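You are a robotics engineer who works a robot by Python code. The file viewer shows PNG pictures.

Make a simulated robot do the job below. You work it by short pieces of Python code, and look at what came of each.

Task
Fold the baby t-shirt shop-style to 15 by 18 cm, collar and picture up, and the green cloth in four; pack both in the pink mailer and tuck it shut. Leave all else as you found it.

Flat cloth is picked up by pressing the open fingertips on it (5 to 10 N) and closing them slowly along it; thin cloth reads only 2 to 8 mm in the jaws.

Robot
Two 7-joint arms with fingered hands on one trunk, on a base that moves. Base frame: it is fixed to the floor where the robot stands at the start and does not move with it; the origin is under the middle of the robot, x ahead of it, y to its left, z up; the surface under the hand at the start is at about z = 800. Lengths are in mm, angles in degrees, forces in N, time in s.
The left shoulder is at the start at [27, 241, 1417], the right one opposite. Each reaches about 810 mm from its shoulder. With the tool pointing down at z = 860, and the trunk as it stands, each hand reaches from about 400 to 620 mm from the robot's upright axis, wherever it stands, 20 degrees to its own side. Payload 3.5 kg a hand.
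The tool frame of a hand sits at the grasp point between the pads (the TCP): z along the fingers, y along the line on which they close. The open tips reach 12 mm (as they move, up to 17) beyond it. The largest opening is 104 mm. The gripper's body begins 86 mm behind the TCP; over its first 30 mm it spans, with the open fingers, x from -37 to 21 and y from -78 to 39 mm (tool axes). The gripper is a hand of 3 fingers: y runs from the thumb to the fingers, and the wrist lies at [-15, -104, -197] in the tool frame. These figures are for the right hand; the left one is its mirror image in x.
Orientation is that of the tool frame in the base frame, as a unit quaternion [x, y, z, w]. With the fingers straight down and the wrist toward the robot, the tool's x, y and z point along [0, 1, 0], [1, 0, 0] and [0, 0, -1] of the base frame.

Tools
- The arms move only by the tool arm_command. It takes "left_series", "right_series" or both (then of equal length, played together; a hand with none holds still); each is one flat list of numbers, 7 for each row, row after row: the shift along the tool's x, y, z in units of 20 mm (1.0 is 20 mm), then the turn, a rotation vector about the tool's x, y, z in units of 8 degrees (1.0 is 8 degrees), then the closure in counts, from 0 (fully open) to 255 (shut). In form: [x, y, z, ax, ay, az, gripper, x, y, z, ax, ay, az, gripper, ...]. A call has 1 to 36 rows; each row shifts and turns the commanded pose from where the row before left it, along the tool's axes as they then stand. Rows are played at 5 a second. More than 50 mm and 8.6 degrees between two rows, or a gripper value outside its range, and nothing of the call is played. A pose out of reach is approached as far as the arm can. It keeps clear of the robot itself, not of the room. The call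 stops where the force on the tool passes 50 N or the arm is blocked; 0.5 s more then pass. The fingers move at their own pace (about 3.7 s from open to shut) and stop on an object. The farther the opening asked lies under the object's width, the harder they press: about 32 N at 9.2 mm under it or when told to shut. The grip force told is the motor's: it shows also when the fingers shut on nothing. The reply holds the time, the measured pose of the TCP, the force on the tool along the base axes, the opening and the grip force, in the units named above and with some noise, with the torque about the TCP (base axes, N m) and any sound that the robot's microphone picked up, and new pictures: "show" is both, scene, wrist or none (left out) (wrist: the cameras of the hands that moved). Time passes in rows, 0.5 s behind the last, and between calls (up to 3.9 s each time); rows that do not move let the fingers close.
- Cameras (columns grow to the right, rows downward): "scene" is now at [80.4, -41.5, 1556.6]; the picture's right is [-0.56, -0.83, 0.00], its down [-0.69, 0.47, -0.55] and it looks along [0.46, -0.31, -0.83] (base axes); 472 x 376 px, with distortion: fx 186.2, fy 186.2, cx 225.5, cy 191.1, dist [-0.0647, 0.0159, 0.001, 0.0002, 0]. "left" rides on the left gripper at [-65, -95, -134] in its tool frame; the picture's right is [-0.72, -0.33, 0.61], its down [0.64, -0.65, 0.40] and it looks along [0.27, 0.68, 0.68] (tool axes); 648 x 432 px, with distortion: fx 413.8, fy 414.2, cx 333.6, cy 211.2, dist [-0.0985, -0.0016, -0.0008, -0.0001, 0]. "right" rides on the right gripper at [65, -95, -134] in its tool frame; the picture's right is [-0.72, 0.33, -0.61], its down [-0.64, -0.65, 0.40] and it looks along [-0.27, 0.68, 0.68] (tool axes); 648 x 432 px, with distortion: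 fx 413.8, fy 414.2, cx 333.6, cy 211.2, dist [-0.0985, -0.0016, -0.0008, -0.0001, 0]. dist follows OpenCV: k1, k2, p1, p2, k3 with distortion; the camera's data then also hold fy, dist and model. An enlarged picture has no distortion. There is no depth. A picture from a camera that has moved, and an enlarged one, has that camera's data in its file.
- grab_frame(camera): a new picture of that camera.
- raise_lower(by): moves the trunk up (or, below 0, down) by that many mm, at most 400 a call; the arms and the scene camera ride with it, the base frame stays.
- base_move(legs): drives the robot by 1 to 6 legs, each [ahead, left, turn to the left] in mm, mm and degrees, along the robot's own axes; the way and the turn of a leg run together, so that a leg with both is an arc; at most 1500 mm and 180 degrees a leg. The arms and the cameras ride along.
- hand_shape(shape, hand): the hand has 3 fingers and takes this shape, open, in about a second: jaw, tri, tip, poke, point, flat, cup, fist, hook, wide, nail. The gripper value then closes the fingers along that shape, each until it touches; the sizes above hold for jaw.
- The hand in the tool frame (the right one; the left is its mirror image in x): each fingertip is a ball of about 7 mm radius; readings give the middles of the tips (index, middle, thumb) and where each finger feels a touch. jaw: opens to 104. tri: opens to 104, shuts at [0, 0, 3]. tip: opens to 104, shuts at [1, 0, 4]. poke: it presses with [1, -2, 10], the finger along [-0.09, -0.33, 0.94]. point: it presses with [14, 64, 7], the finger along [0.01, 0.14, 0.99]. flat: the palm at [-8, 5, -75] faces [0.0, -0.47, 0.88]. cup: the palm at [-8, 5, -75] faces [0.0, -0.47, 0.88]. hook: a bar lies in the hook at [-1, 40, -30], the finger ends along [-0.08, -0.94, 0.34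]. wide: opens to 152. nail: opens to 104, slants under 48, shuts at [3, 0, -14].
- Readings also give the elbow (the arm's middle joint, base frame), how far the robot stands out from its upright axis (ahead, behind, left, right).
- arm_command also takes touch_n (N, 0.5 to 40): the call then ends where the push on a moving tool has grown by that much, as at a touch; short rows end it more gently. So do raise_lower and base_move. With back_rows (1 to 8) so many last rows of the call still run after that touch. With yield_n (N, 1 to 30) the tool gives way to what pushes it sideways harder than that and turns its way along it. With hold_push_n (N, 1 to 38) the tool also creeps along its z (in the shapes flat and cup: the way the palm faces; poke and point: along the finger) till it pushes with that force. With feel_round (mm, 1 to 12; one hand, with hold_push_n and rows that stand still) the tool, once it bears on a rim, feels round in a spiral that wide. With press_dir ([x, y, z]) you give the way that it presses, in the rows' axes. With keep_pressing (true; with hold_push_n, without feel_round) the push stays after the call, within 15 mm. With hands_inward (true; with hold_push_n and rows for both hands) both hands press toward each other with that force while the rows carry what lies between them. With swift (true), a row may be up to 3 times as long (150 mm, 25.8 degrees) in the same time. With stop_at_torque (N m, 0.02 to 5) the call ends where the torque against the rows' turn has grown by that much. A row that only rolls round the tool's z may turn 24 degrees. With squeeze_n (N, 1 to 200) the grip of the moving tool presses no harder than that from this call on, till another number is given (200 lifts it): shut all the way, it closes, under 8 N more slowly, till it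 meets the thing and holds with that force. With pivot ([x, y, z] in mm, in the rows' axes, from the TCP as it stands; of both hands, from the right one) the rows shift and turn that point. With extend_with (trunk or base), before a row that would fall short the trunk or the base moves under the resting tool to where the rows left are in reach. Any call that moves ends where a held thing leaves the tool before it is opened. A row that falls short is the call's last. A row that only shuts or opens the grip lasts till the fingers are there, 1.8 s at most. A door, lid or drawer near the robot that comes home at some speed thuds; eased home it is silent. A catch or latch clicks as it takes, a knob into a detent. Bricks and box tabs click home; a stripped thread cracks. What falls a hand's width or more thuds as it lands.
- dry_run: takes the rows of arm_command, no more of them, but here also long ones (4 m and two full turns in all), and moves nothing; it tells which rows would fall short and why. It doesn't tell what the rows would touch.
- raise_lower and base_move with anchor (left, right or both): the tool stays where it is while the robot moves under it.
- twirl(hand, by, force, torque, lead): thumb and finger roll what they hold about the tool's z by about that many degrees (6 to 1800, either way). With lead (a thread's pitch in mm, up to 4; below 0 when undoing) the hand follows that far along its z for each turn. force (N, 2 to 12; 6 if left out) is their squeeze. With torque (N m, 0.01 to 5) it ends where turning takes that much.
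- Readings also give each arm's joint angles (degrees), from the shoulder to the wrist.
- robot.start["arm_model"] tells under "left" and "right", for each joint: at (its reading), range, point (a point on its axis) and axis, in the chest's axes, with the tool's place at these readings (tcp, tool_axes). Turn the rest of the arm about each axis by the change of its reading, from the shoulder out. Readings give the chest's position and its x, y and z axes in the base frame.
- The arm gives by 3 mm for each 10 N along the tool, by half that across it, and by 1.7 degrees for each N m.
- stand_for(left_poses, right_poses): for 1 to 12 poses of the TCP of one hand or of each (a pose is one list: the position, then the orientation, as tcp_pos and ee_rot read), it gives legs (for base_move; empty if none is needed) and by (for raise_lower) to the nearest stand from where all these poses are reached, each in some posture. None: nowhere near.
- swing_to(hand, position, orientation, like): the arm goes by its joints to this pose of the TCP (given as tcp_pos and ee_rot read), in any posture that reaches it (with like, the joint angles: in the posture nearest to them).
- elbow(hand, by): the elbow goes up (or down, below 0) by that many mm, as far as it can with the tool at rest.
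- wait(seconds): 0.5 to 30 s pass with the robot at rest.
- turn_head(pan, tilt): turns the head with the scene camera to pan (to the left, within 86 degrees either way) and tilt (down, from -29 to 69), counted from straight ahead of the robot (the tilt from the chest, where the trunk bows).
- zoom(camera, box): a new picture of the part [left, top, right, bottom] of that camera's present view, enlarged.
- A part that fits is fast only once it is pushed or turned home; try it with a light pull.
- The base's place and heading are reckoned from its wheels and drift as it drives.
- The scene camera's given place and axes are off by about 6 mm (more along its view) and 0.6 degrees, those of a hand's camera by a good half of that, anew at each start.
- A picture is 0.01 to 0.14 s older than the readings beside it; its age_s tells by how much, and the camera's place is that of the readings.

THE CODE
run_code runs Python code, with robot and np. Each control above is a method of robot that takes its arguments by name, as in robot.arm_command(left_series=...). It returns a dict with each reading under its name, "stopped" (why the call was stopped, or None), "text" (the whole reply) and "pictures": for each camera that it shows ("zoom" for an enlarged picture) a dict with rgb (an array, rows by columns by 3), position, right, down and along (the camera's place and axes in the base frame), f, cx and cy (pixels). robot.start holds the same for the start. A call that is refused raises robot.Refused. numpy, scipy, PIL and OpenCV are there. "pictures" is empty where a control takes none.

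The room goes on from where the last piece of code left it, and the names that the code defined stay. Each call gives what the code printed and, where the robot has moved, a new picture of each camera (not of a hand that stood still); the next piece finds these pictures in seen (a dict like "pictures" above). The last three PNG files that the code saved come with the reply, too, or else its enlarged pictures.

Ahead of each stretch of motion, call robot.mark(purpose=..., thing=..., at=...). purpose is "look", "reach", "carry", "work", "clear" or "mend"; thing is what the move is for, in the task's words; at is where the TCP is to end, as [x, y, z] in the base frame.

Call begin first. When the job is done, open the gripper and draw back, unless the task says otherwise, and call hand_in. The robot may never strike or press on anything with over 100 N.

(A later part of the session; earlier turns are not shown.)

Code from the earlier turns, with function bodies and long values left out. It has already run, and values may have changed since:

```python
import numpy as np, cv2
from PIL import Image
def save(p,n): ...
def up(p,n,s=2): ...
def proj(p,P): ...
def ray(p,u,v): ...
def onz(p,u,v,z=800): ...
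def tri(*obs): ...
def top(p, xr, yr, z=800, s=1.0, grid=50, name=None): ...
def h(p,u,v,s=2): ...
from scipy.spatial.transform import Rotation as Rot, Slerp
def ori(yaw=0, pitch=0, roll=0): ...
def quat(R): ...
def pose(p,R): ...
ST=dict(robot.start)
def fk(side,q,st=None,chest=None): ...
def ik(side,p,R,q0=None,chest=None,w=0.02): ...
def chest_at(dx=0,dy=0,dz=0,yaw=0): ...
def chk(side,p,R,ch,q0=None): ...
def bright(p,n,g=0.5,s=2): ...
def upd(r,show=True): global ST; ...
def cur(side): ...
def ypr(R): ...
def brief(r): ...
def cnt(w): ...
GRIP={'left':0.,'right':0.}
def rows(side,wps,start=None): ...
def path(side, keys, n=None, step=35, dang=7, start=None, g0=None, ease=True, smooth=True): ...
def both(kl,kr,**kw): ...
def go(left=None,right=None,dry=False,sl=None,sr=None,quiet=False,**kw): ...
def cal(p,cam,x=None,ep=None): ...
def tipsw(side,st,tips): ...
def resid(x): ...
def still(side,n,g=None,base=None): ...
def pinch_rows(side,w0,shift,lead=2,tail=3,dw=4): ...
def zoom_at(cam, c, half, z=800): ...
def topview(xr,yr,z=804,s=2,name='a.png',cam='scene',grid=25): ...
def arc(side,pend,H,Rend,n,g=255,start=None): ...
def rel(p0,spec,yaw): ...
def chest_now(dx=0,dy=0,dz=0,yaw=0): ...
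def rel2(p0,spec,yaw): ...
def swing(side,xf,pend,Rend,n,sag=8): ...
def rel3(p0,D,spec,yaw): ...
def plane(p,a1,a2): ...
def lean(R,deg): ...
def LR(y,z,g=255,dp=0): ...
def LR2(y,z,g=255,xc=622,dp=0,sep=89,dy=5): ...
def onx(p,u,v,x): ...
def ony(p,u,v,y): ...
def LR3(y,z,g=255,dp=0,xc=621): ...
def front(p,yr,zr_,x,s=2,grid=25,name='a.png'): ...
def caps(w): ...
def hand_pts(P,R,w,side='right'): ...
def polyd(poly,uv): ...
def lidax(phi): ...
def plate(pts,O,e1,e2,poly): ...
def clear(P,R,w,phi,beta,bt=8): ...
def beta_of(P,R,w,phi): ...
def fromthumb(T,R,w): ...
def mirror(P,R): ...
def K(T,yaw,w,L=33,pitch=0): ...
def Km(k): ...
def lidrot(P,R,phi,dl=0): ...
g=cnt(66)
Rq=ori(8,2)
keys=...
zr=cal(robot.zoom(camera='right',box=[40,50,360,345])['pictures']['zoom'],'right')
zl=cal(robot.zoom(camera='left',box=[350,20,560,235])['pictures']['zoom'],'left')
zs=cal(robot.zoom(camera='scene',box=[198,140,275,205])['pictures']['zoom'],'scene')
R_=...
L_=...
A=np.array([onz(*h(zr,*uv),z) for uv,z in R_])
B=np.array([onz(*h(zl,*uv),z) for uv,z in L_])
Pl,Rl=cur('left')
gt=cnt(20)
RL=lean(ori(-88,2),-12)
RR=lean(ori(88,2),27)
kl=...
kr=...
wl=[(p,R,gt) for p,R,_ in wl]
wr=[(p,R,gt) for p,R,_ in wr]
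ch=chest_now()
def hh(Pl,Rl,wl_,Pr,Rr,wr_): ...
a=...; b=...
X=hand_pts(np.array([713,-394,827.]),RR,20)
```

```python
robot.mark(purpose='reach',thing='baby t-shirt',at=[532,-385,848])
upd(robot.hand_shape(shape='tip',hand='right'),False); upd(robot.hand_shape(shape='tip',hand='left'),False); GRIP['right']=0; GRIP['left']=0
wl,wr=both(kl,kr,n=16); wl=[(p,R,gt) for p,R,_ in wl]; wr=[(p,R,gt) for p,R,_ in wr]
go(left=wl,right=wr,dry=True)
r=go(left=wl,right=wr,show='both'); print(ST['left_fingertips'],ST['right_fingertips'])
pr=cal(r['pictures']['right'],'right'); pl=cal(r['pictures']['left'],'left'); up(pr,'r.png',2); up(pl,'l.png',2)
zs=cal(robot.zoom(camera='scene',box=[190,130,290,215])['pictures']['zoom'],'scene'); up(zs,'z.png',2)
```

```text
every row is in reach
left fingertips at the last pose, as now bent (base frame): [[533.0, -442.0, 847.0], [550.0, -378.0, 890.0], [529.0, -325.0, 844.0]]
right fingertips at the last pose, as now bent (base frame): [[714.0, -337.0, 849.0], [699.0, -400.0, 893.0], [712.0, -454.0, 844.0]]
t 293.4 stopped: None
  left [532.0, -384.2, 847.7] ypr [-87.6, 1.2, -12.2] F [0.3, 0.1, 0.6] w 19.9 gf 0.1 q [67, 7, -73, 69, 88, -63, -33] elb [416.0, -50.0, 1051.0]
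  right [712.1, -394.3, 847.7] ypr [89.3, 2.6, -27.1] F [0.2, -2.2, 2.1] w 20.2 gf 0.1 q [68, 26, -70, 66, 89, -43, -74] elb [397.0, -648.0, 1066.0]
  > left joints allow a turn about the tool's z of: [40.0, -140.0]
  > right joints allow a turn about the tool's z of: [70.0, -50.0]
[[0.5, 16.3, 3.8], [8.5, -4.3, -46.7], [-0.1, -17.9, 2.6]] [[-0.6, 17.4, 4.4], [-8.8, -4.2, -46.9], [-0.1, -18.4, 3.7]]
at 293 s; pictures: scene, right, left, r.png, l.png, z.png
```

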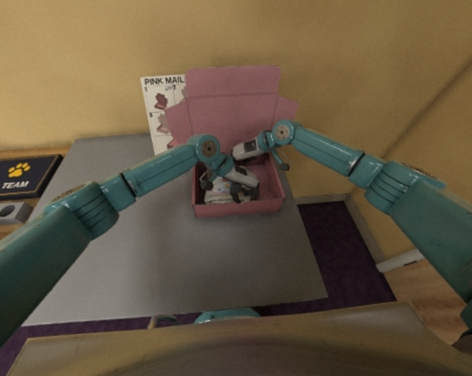

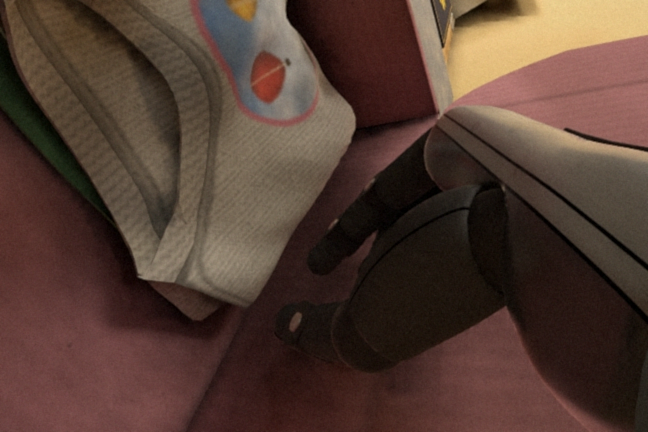

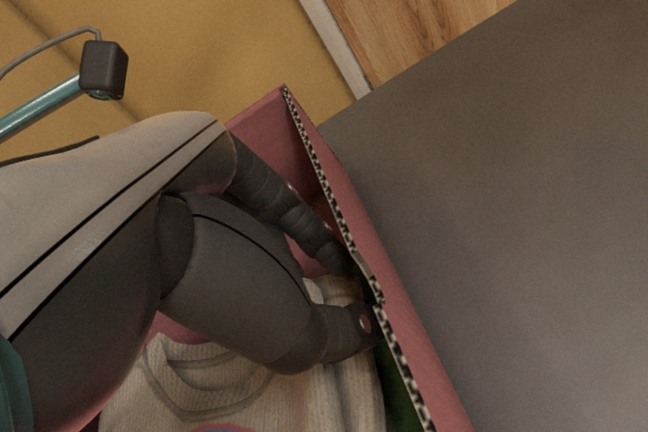

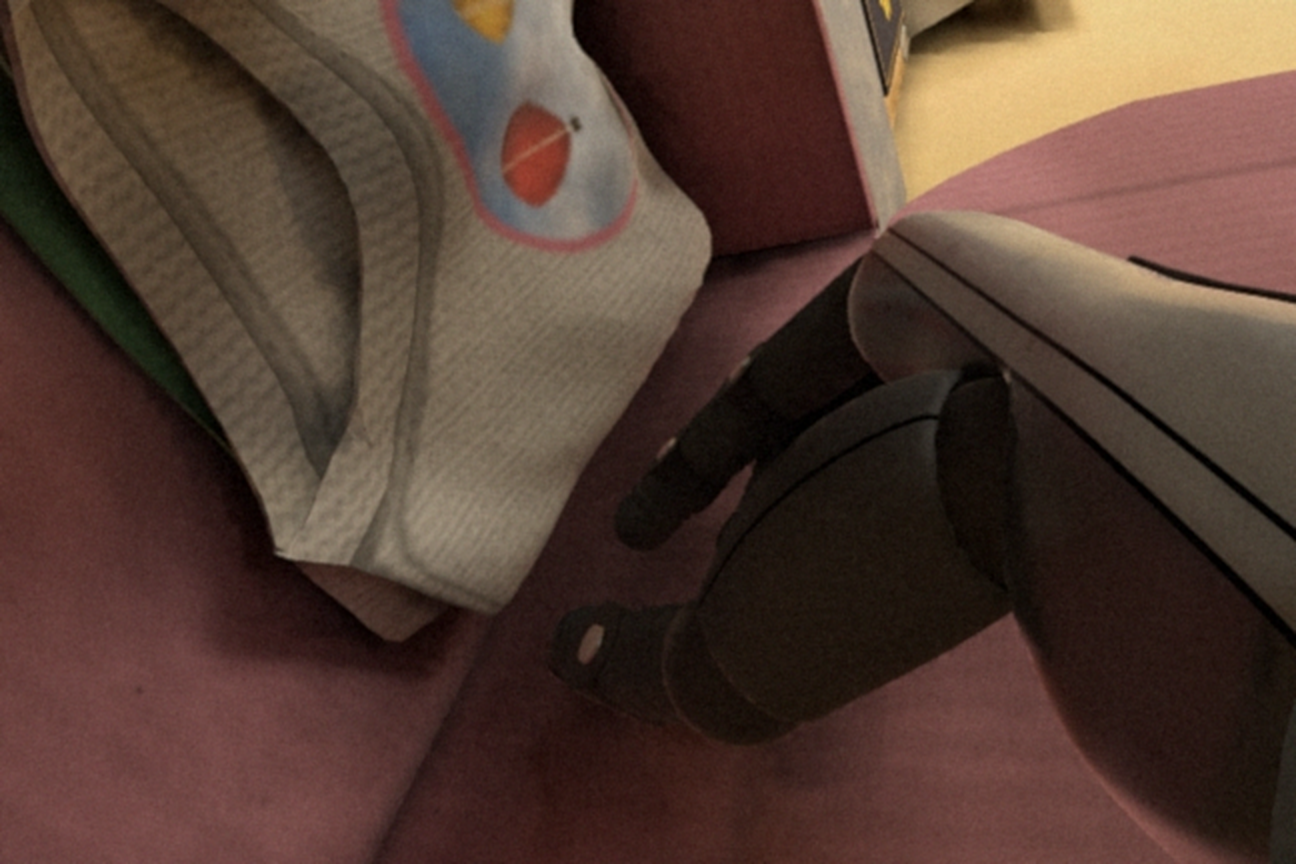

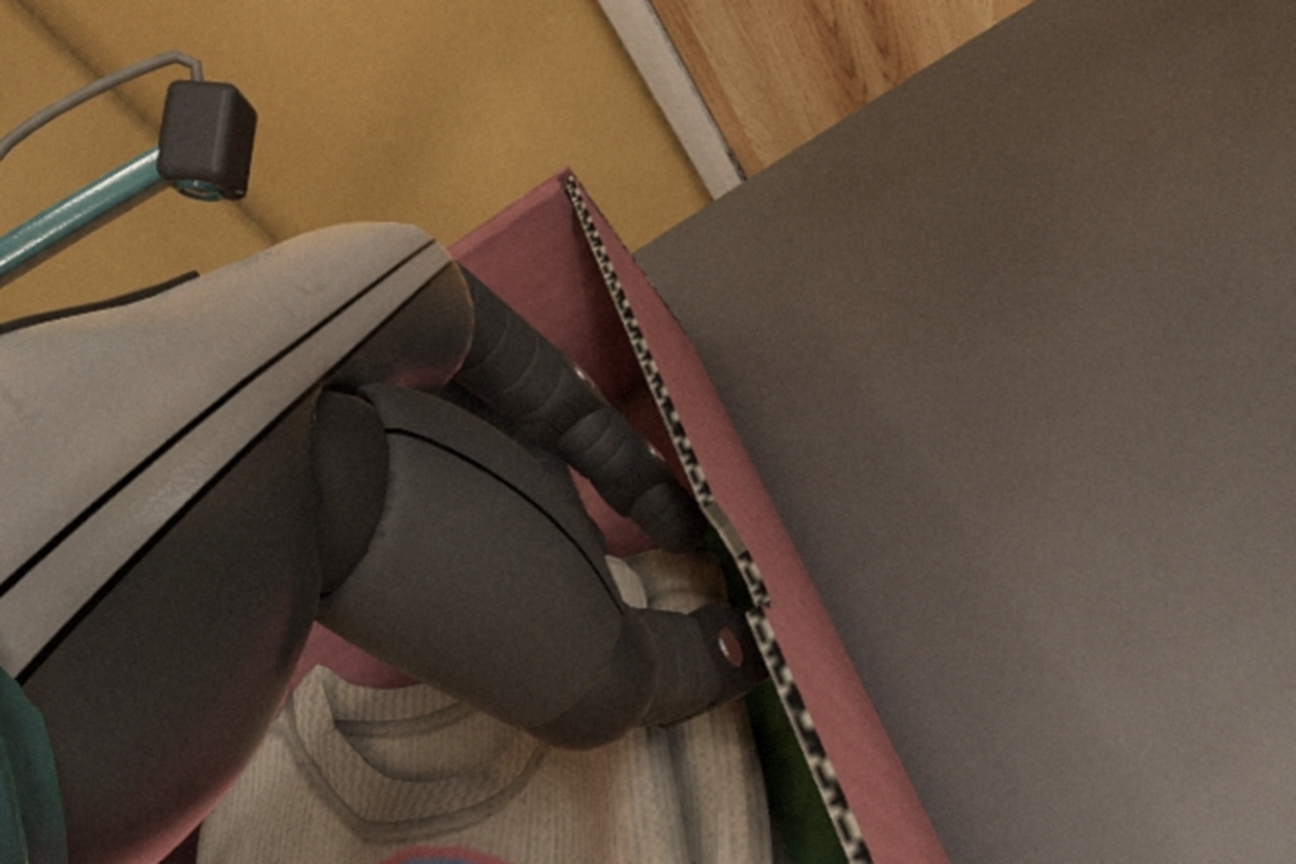

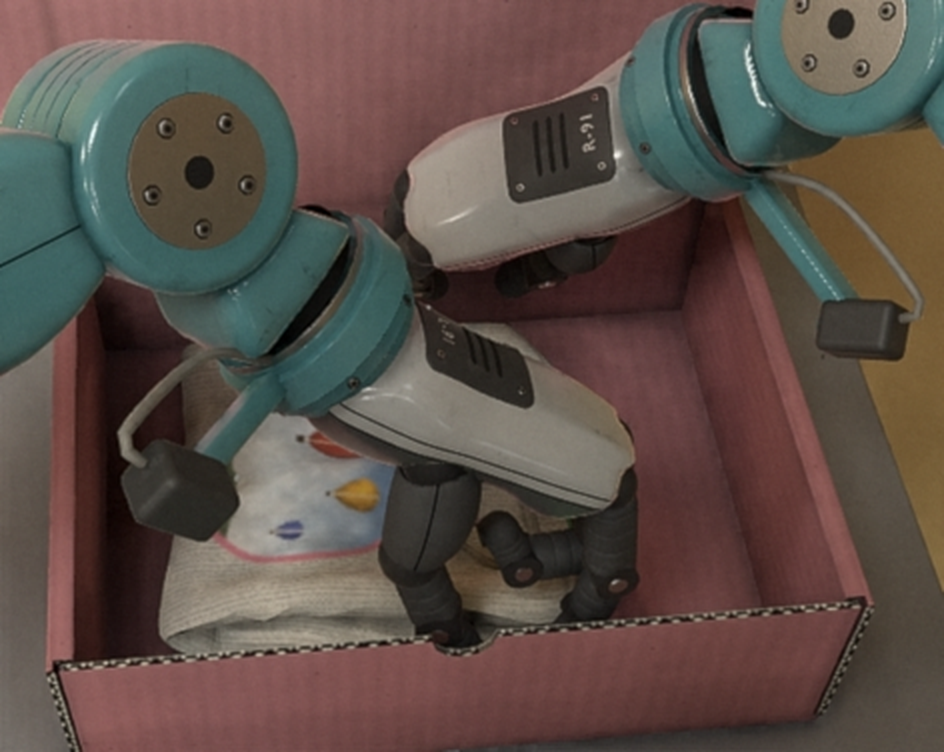

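```python
robot.mark(purpose='work',thing='baby t-shirt',at=[556,-384,828])
L_=[((530,-384,839),-12),((528.5,-384,831),-12),((529,-384,827.3),-12),((534,-384,827),-11),((540,-384,827),-9),((546,-384,827),-7),((551,-384,827.3),-5),((555,-384,827.5),-3),((557,-384,827.5),-2)]
R_=[((713,-392,838),27),((713.5,-391,829),27),((713,-391,825),27),((709,-391,824.5),24),((704,-391,824.5),21),((699,-391,824.7),18),((694,-391,825),15),((690,-391,825),13),((688,-391,825),12)]
wl=[(np.array(p,float),lean(ori(-88,2),L),gt) for p,L in L_]; wr=[(np.array(p,float),lean(ori(88,2),L),gt) for p,L in R_]
print([hh(a[0],a[1],20,b[0],b[1],20)[0] for a,b in zip(wl,wr)])
go(left=wl,right=wr,dry=True)
r=go(left=wl,right=wr,show='both')
pr=cal(r['pictures']['right'],'right'); pl=cal(r['pictures']['left'],'left'); up(pr,'r.png',2); up(pl,'l.png',2)
zs=cal(robot.zoom(camera='scene',box=[190,130,290,215])['pictures']['zoom'],'scene'); up(zs,'z.png',2)
```

```text
[53, 53, 52, 51, 49, 47, 46, 45, 44]
every row is in reach
left fingertips at the last pose, as now bent (base frame): [[557.0, -401.0, 824.0], [567.0, -378.0, 874.0], [556.0, -366.0, 824.0]]
right fingertips at the last pose, as now bent (base frame): [[690.0, -374.0, 822.0], [687.0, -397.0, 873.0], [688.0, -409.0, 821.0]]
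t 295.6 stopped: None
  left [556.5, -384.2, 827.6] ypr [-88.0, 2.0, -1.8] F [-0.5, -0.3, 0.1] w 20.1 gf 0.1 q [66, 8, -75, 71, 80, -56, -35] elb [412.0, -45.0, 1044.0]
  right [688.3, -391.1, 825.5] ypr [88.1, 2.5, -11.9] F [0.2, -0.9, 1.2] w 20.2 gf 0.0 q [69, 20, -69, 54, 96, -55, -75] elb [409.0, -618.0, 1067.0]
  > left joints allow a turn about the tool's z of: [40.0, -140.0]
  > right joints allow a turn about the tool's z of: [30.0, -20.0]
at 296 s; pictures: scene, right, left, r.png, l.png, z.png
```

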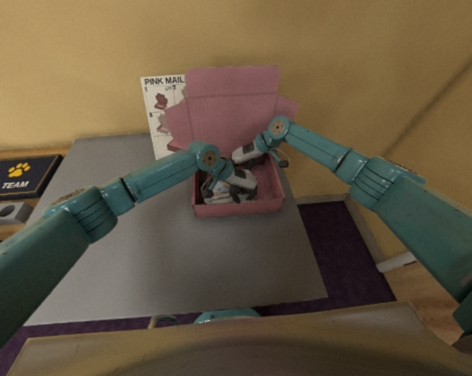

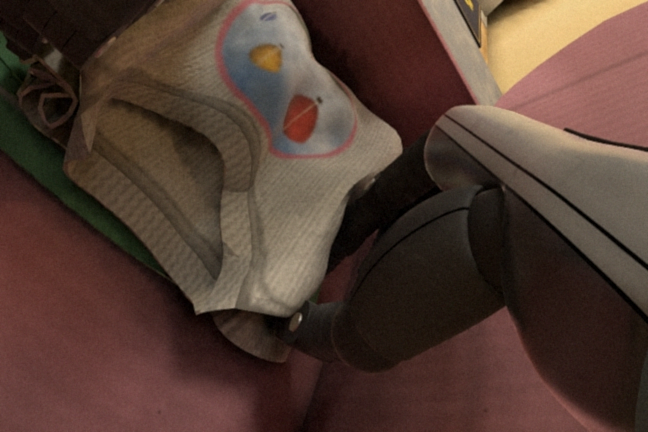

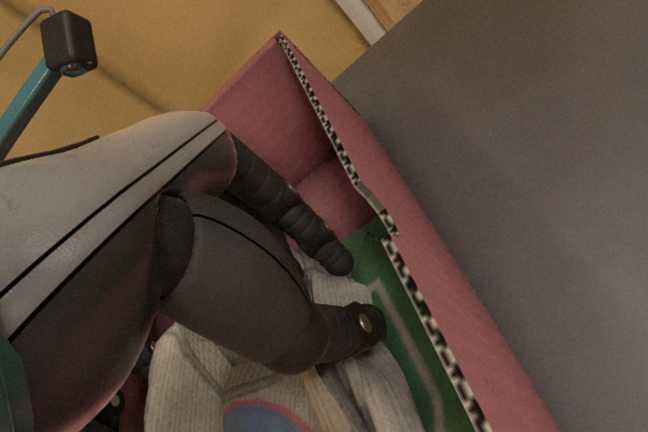

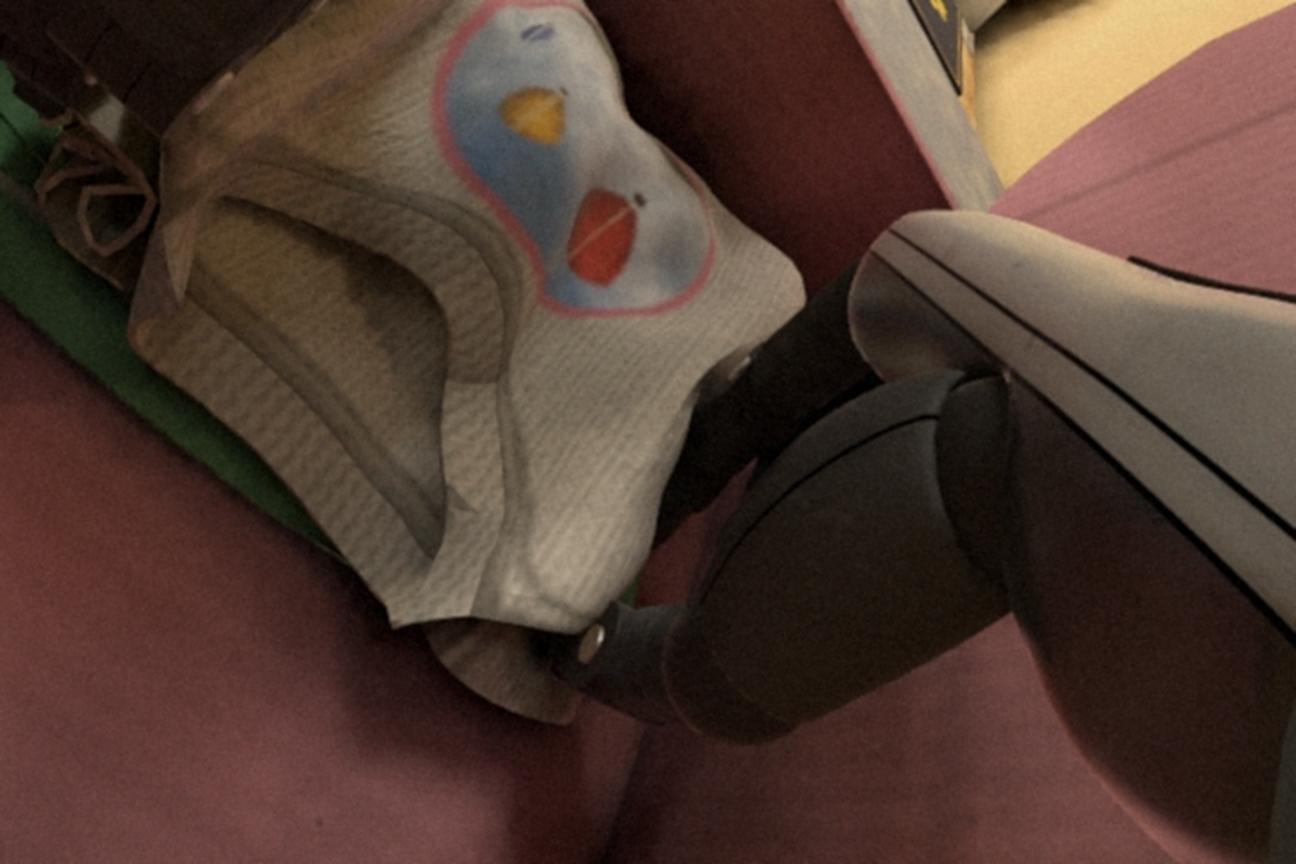

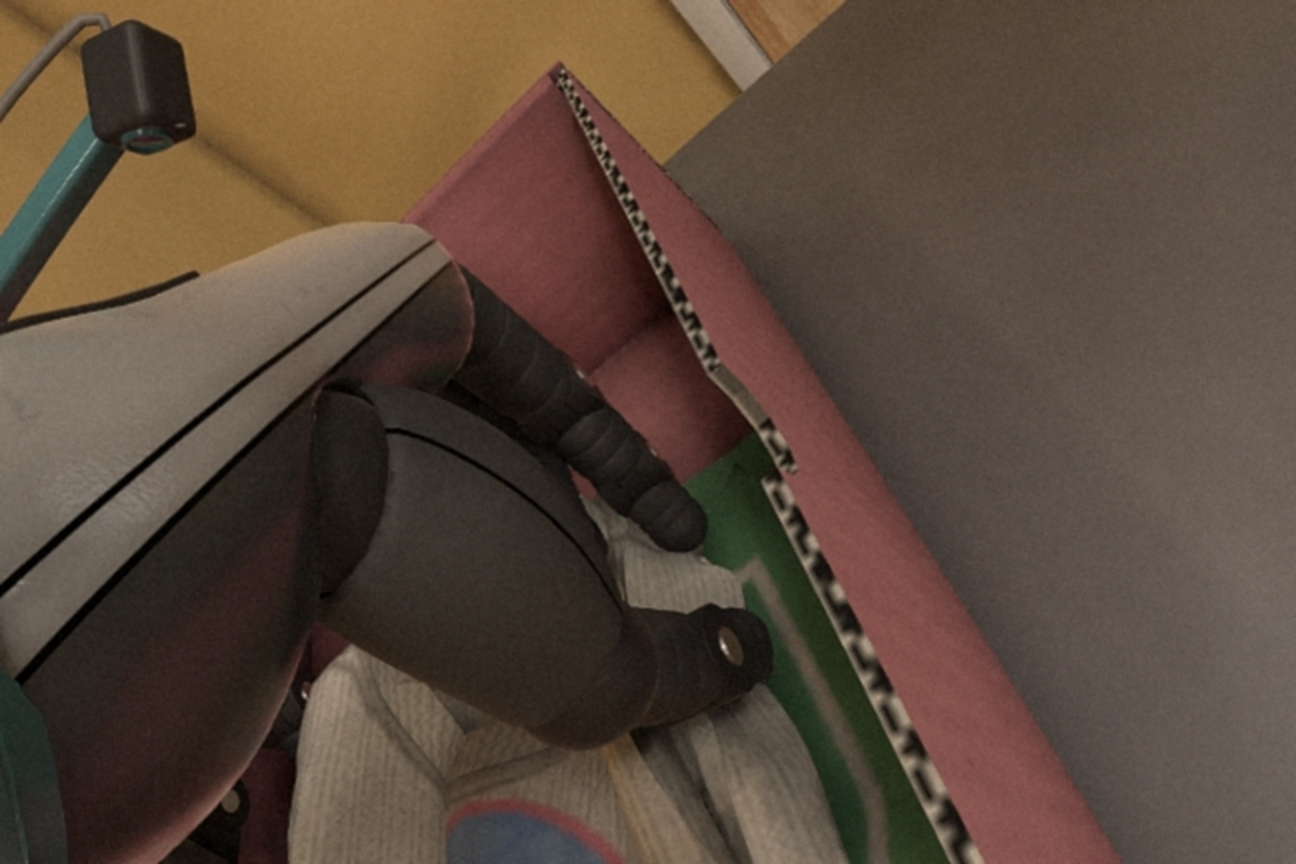

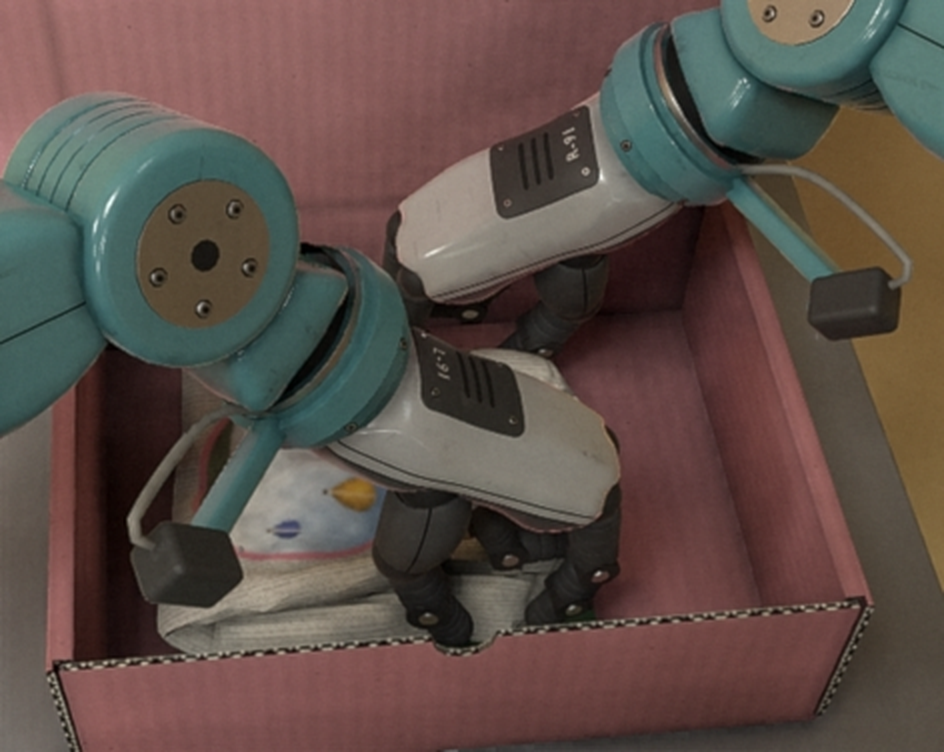

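```python
robot.mark(purpose='clear',thing='baby t-shirt',at=[652,-470,985])
PR_=(np.array([652,-470,985.]),lean(ori(100,2),15),gt)
kr=[(np.array([697,-391,831.]),lean(ori(88,2),14),gt),(np.array([700,-394,858.]),lean(ori(88,2),18),gt),(np.array([682,-420,915.]),lean(ori(92,2),17),gt),PR_]
kl=[(np.array([552,-384,838.]),lean(ori(-88,2),-2),gt),(np.array([550,-380,865.]),lean(ori(-88,2),-2),gt),(np.array([578,-328,925.]),lean(ori(-92,2),4),gt),Km(PR_)]
a1,b1=both(kl[:2],kr[:2],n=5)
a2=path('left',kl[2:],n=8,start=kl[1][:2],g0=gt); b2=path('right',kr[2:],n=8,start=kr[1][:2],g0=gt)
wl,wr=a1+a2,b1+b2
print([hh(a[0],a[1],20,b[0],b[1],20)[0] for a,b in zip(wl,wr)])
go(left=wl,right=wr,dry=True)
r=go(left=wl,right=wr,show='both')
zr=cal(robot.zoom(camera='right',box=[40,50,360,345])['pictures']['zoom'],'right')
zl=cal(robot.zoom(camera='left',box=[330,50,648,345])['pictures']['zoom'],'left')
zs=cal(robot.zoom(camera='scene',box=[198,140,275,205])['pictures']['zoom'],'scene')
up(zr,'r.png',2); up(zl,'l.png',2); up(zs,'z.png',2)
```

```text
[52, 54, 54, 54, 53, 49, 44, 44, 55, 72, 92, 114, 132]
every row is in reach
left fingertips at the last pose, as now bent (base frame): [[651.0, -272.0, 981.0], [651.0, -251.0, 1032.0], [657.0, -237.0, 982.0]]
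right fingertips at the last pose, as now bent (base frame): [[650.0, -453.0, 981.0], [649.0, -474.0, 1032.0], [656.0, -488.0, 982.0]]
t 298.9 stopped: None
  left [653.1, -254.6, 984.9] ypr [-100.4, -0.4, 14.4] F [-0.2, -0.6, -0.5] w 20.1 gf 0.0 q [81, 23, -64, 75, 92, -72, -60] elb [431.0, 33.0, 1125.0]
  right [651.5, -469.8, 984.8] ypr [100.4, -0.8, -14.8] F [0.0, -0.8, 1.2] w 20.2 gf 0.1 q [82, 39, -66, 77, 103, -74, -73] elb [391.0, -708.0, 1139.0]
  > left joints allow a turn about the tool's z of: [60.0, -140.0]
  > right joints allow a turn about the tool's z of: [220.0, -110.0]
at 299 s; pictures: scene, right, left, r.png, l.png, z.png
```

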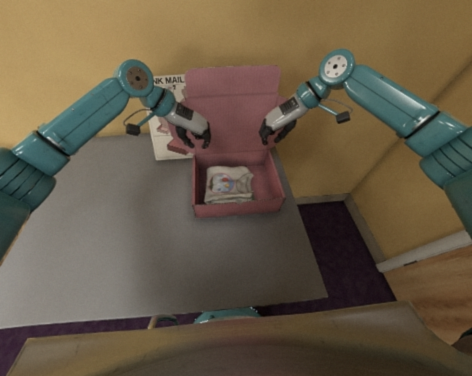

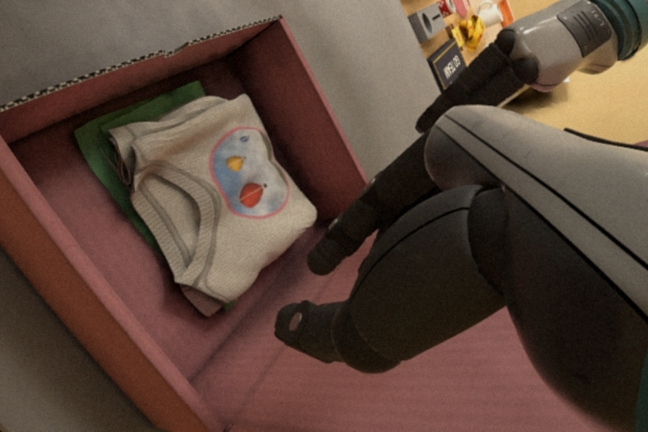

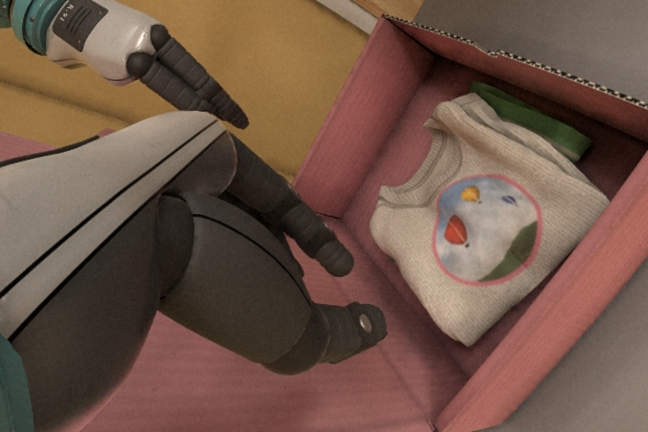

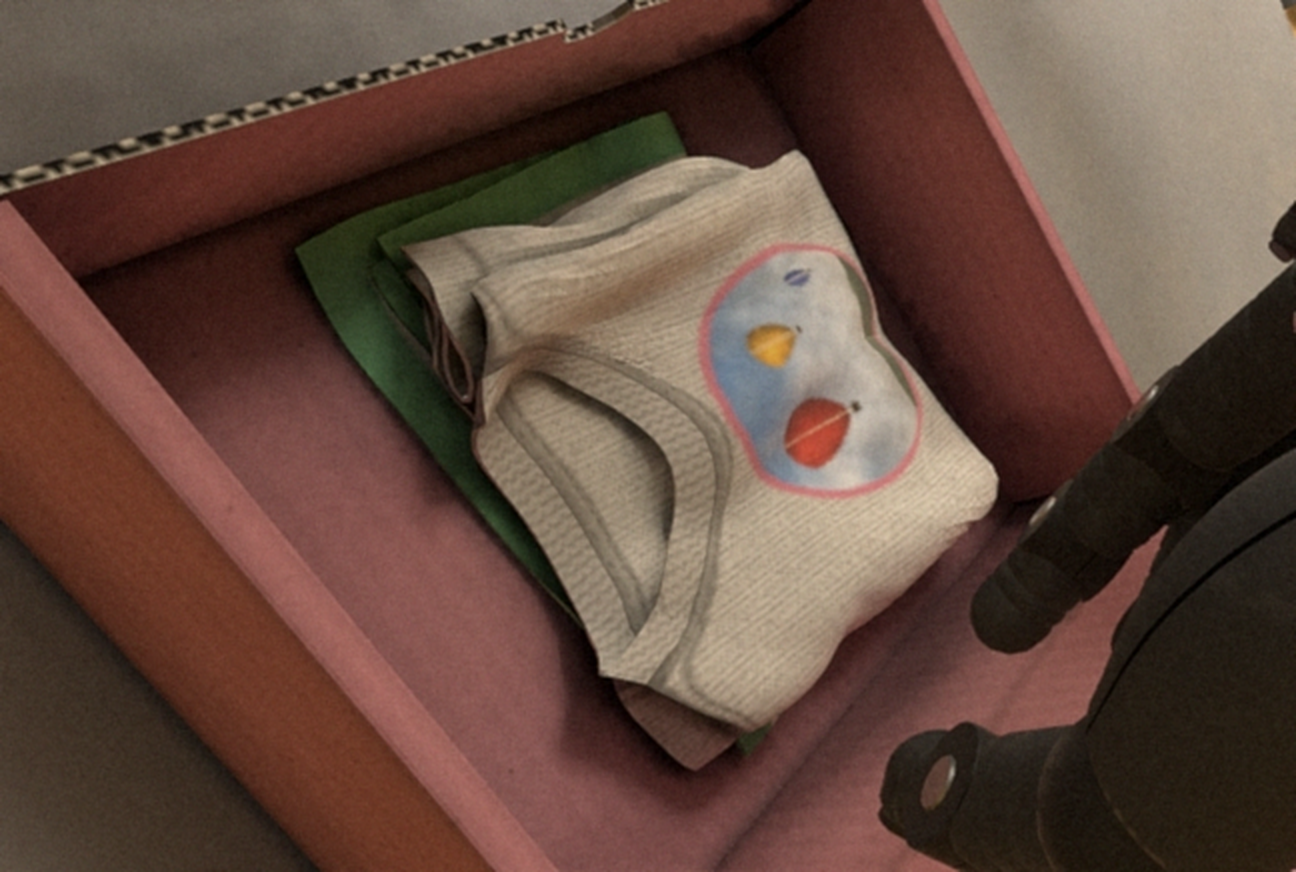

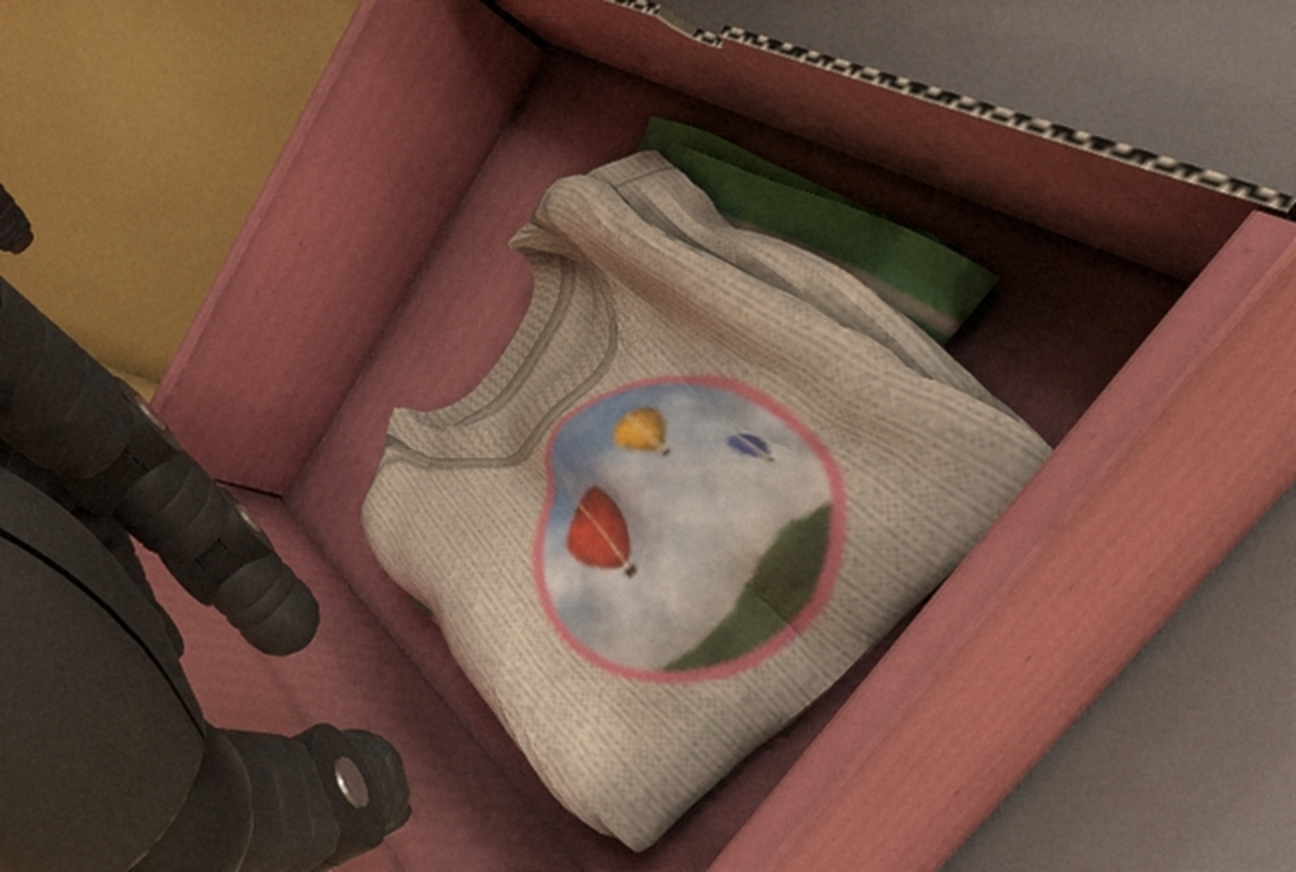

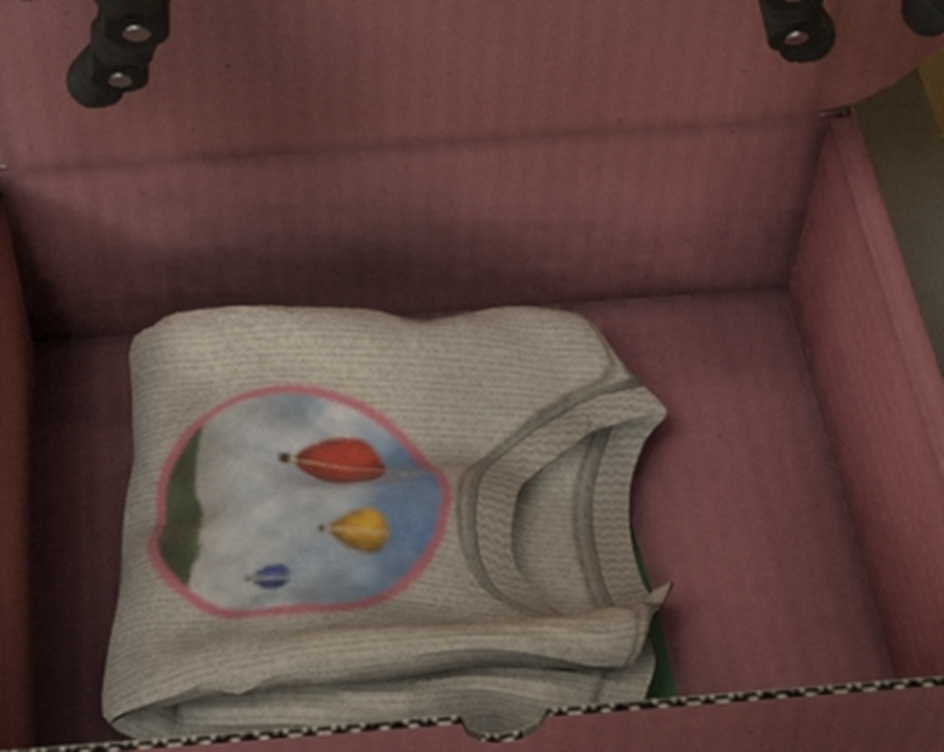

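```python
print('red basket',tri(h(zr,856,406),h(zl,630,571),h(zs,285,457)))
print('collar far tip',tri(h(zr,601,674),h(zl,395,408),h(zs,667,412)))
print('hem near',tri(h(zr,402,247),h(zl,655,150)))
R_=[((402,247),822),((470,229),822),((545,224),822),((620,183),822),((695,155),820),((797,151),821),((997,480),830),((978,520),832),((845,635),830),((775,717),832),((752,730),832),((694,770),812),((601,674),827),((474,440),834)]
L_=[((655,150),822),((730,222),822),((850,272),822),((940,345),820),((1050,448),820),((640,852),826),((570,812),832),((440,625),830),((375,555),832),((395,408),827),((510,243),836)]
A=np.array([onz(*h(zr,*uv),z) for uv,z in R_]); B=np.array([onz(*h(zl,*uv),z) for uv,z in L_])
print(A.round(0).tolist()); print(B.round(0).tolist())
X=np.r_[A+[-1,1,0],B+[1,0,0]][:,:2]; print(cv2.minAreaRect(X.astype(np.float32)))
for a in (0,3,5,7,9): 
    Q=Rot.from_euler('z',a,degrees=True).as_matrix()[:2,:2]; print(a,np.ptp(X@Q.T,axis=0).round(0))
a=top(zl,(500,745),(-500,-215),z=826,s=2.4,grid=25); b=top(zr,(500,745),(-500,-215),z=824,s=2.4,grid=25)
Image.fromarray(np.hstack([a,b])).save('a.png')
```

```text
red basket (array([ 641.2, -314.3,  836.2]), array([1. , 0.8, 0.5]))
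collar far tip (array([ 653. , -435.9,  829.4]), array([0.6, 0.7, 0.9]))
hem near (array([ 538.2, -404.7,  820.5]), array([1.3, 1.3]))
[[540.0, -406.0, 822.0], [542.0, -387.0, 822.0], [549.0, -366.0, 822.0], [548.0, -335.0, 822.0], [549.0, -300.0, 820.0], [563.0, -257.0, 821.0], [701.0, -265.0, 830.0], [705.0, -288.0, 832.0], [697.0, -366.0, 830.0], [697.0, -404.0, 832.0], [694.0, -413.0, 832.0], [698.0, -423.0, 812.0], [654.0, -435.0, 827.0], [588.0, -428.0, 834.0]]
[[537.0, -403.0, 822.0], [547.0, -364.0, 822.0], [546.0, -322.0, 822.0], [552.0, -291.0, 820.0], [561.0, -257.0, 820.0], [699.0, -270.0, 826.0], [704.0, -289.0, 832.0], [696.0, -364.0, 830.0], [696.0, -404.0, 832.0], [653.0, -439.0, 827.0], [583.0, -423.0, 836.0]]
((621.2305908203125, -348.17791748046875), (177.9603729248047, 159.32958984375), 86.54146575927734)
0 [167. 184.]
3 [160. 178.]
5 [160. 179.]
7 [162. 180.]
9 [166. 181.]
at 299 s; pictures: a.png
```

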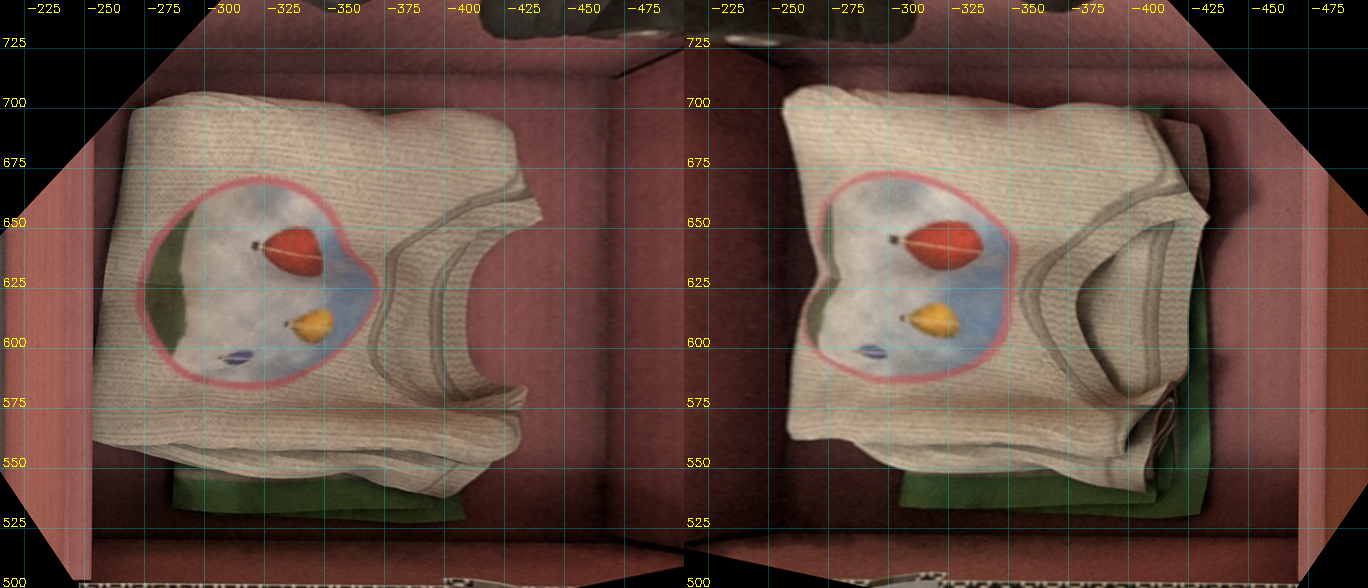

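```python
YC=-363.0
K0=K((750,-531,1090),130,70); K1=K((752,-529,1046),129,70)
robot.mark(purpose='reach',thing='pink mailer',at=K1[0].round(0).tolist())
upd(robot.hand_shape(shape='jaw',hand='right'),False); upd(robot.hand_shape(shape='jaw',hand='left'),False); GRIP['right']=0; GRIP['left']=0
kr=[K((690,-526,1060),118,70,L=25),K((722,-530,1091),126,70,L=31),K((748,-531,1086),130,70),K((753,-530,1066),130,70)]
wl,wr=both([Km(k) for k in kr],kr,n=14)
wl=[(p,R,cnt(70)) for p,R,_ in wl]; wr=[(p,R,cnt(70)) for p,R,_ in wr]
for P,R,g_ in wr:
    c=clear(P,R,72,90,0); print(P.round(0),min(c.values()),min(c,key=c.get))
go(left=wl,right=wr,dry=True)
r=go(left=wl,right=wr,show='both')
pr=cal(r['pictures']['right'],'right'); pl=cal(r['pictures']['left'],'left'); up(pr,'r.png',2); up(pl,'l.png',2)
zL=cal(robot.zoom(camera='scene',box=[150,55,315,185])['pictures']['zoom'],'scene'); up(zL,'z.png',2)
```

```text
[ 652. -472.  992.] 49.5 tuck
[ 653. -474. 1000.] 48.8 tuck
[ 654. -476. 1010.] 47.9 tuck
[ 657. -479. 1020.] 47.6 tuck
[ 660. -482. 1031.] 44.1 flap_th
[ 665. -485. 1041.] 38.1 flap_th
[ 670. -487. 1052.] 31.5 flap_th
[ 676. -490. 1063.] 23.6 flap_th
[ 686. -493. 1074.] 16.8 flap_th
[ 697. -495. 1080.] 14.3 flap_th
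[ 711. -497. 1078.] 13.1 flap_th
[ 723. -498. 1073.] 11.4 lid_f
[ 727. -498. 1065.] 7.6 lid_f
[ 728. -497. 1053.] 6.2 lid_f
every row is in reach
left fingertips at the last pose, as now bent (base frame): [[695.0, -270.0, 1028.0], [708.0, -277.0, 1036.0], [761.0, -184.0, 1073.0]]
right fingertips at the last pose, as now bent (base frame): [[695.0, -457.0, 1028.0], [706.0, -445.0, 1034.0], [761.0, -543.0, 1072.0]]
t 304.0 stopped: None
  left [728.2, -228.9, 1053.4] ypr [-125.0, -20.8, 26.7] F [-0.3, -0.7, -0.8] w 69.1 gf 0.1 q [94, 12, -66, 52, 90, -84, -100] elb [452.0, -20.0, 1193.0]
  right [727.9, -497.7, 1052.6] ypr [124.8, -20.4, -26.3] F [0.2, -2.2, 2.7] w 69.6 gf 0.1 q [95, 27, -68, 54, 98, -87, -111] elb [428.0, -652.0, 1196.0]
  > left joints allow a turn about the tool's z of: [30.0, -260.0]
  > right joints allow a turn about the tool's z of: [310.0, -80.0]
at 304 s; pictures: scene, right, left, r.png, l.png, z.png
```

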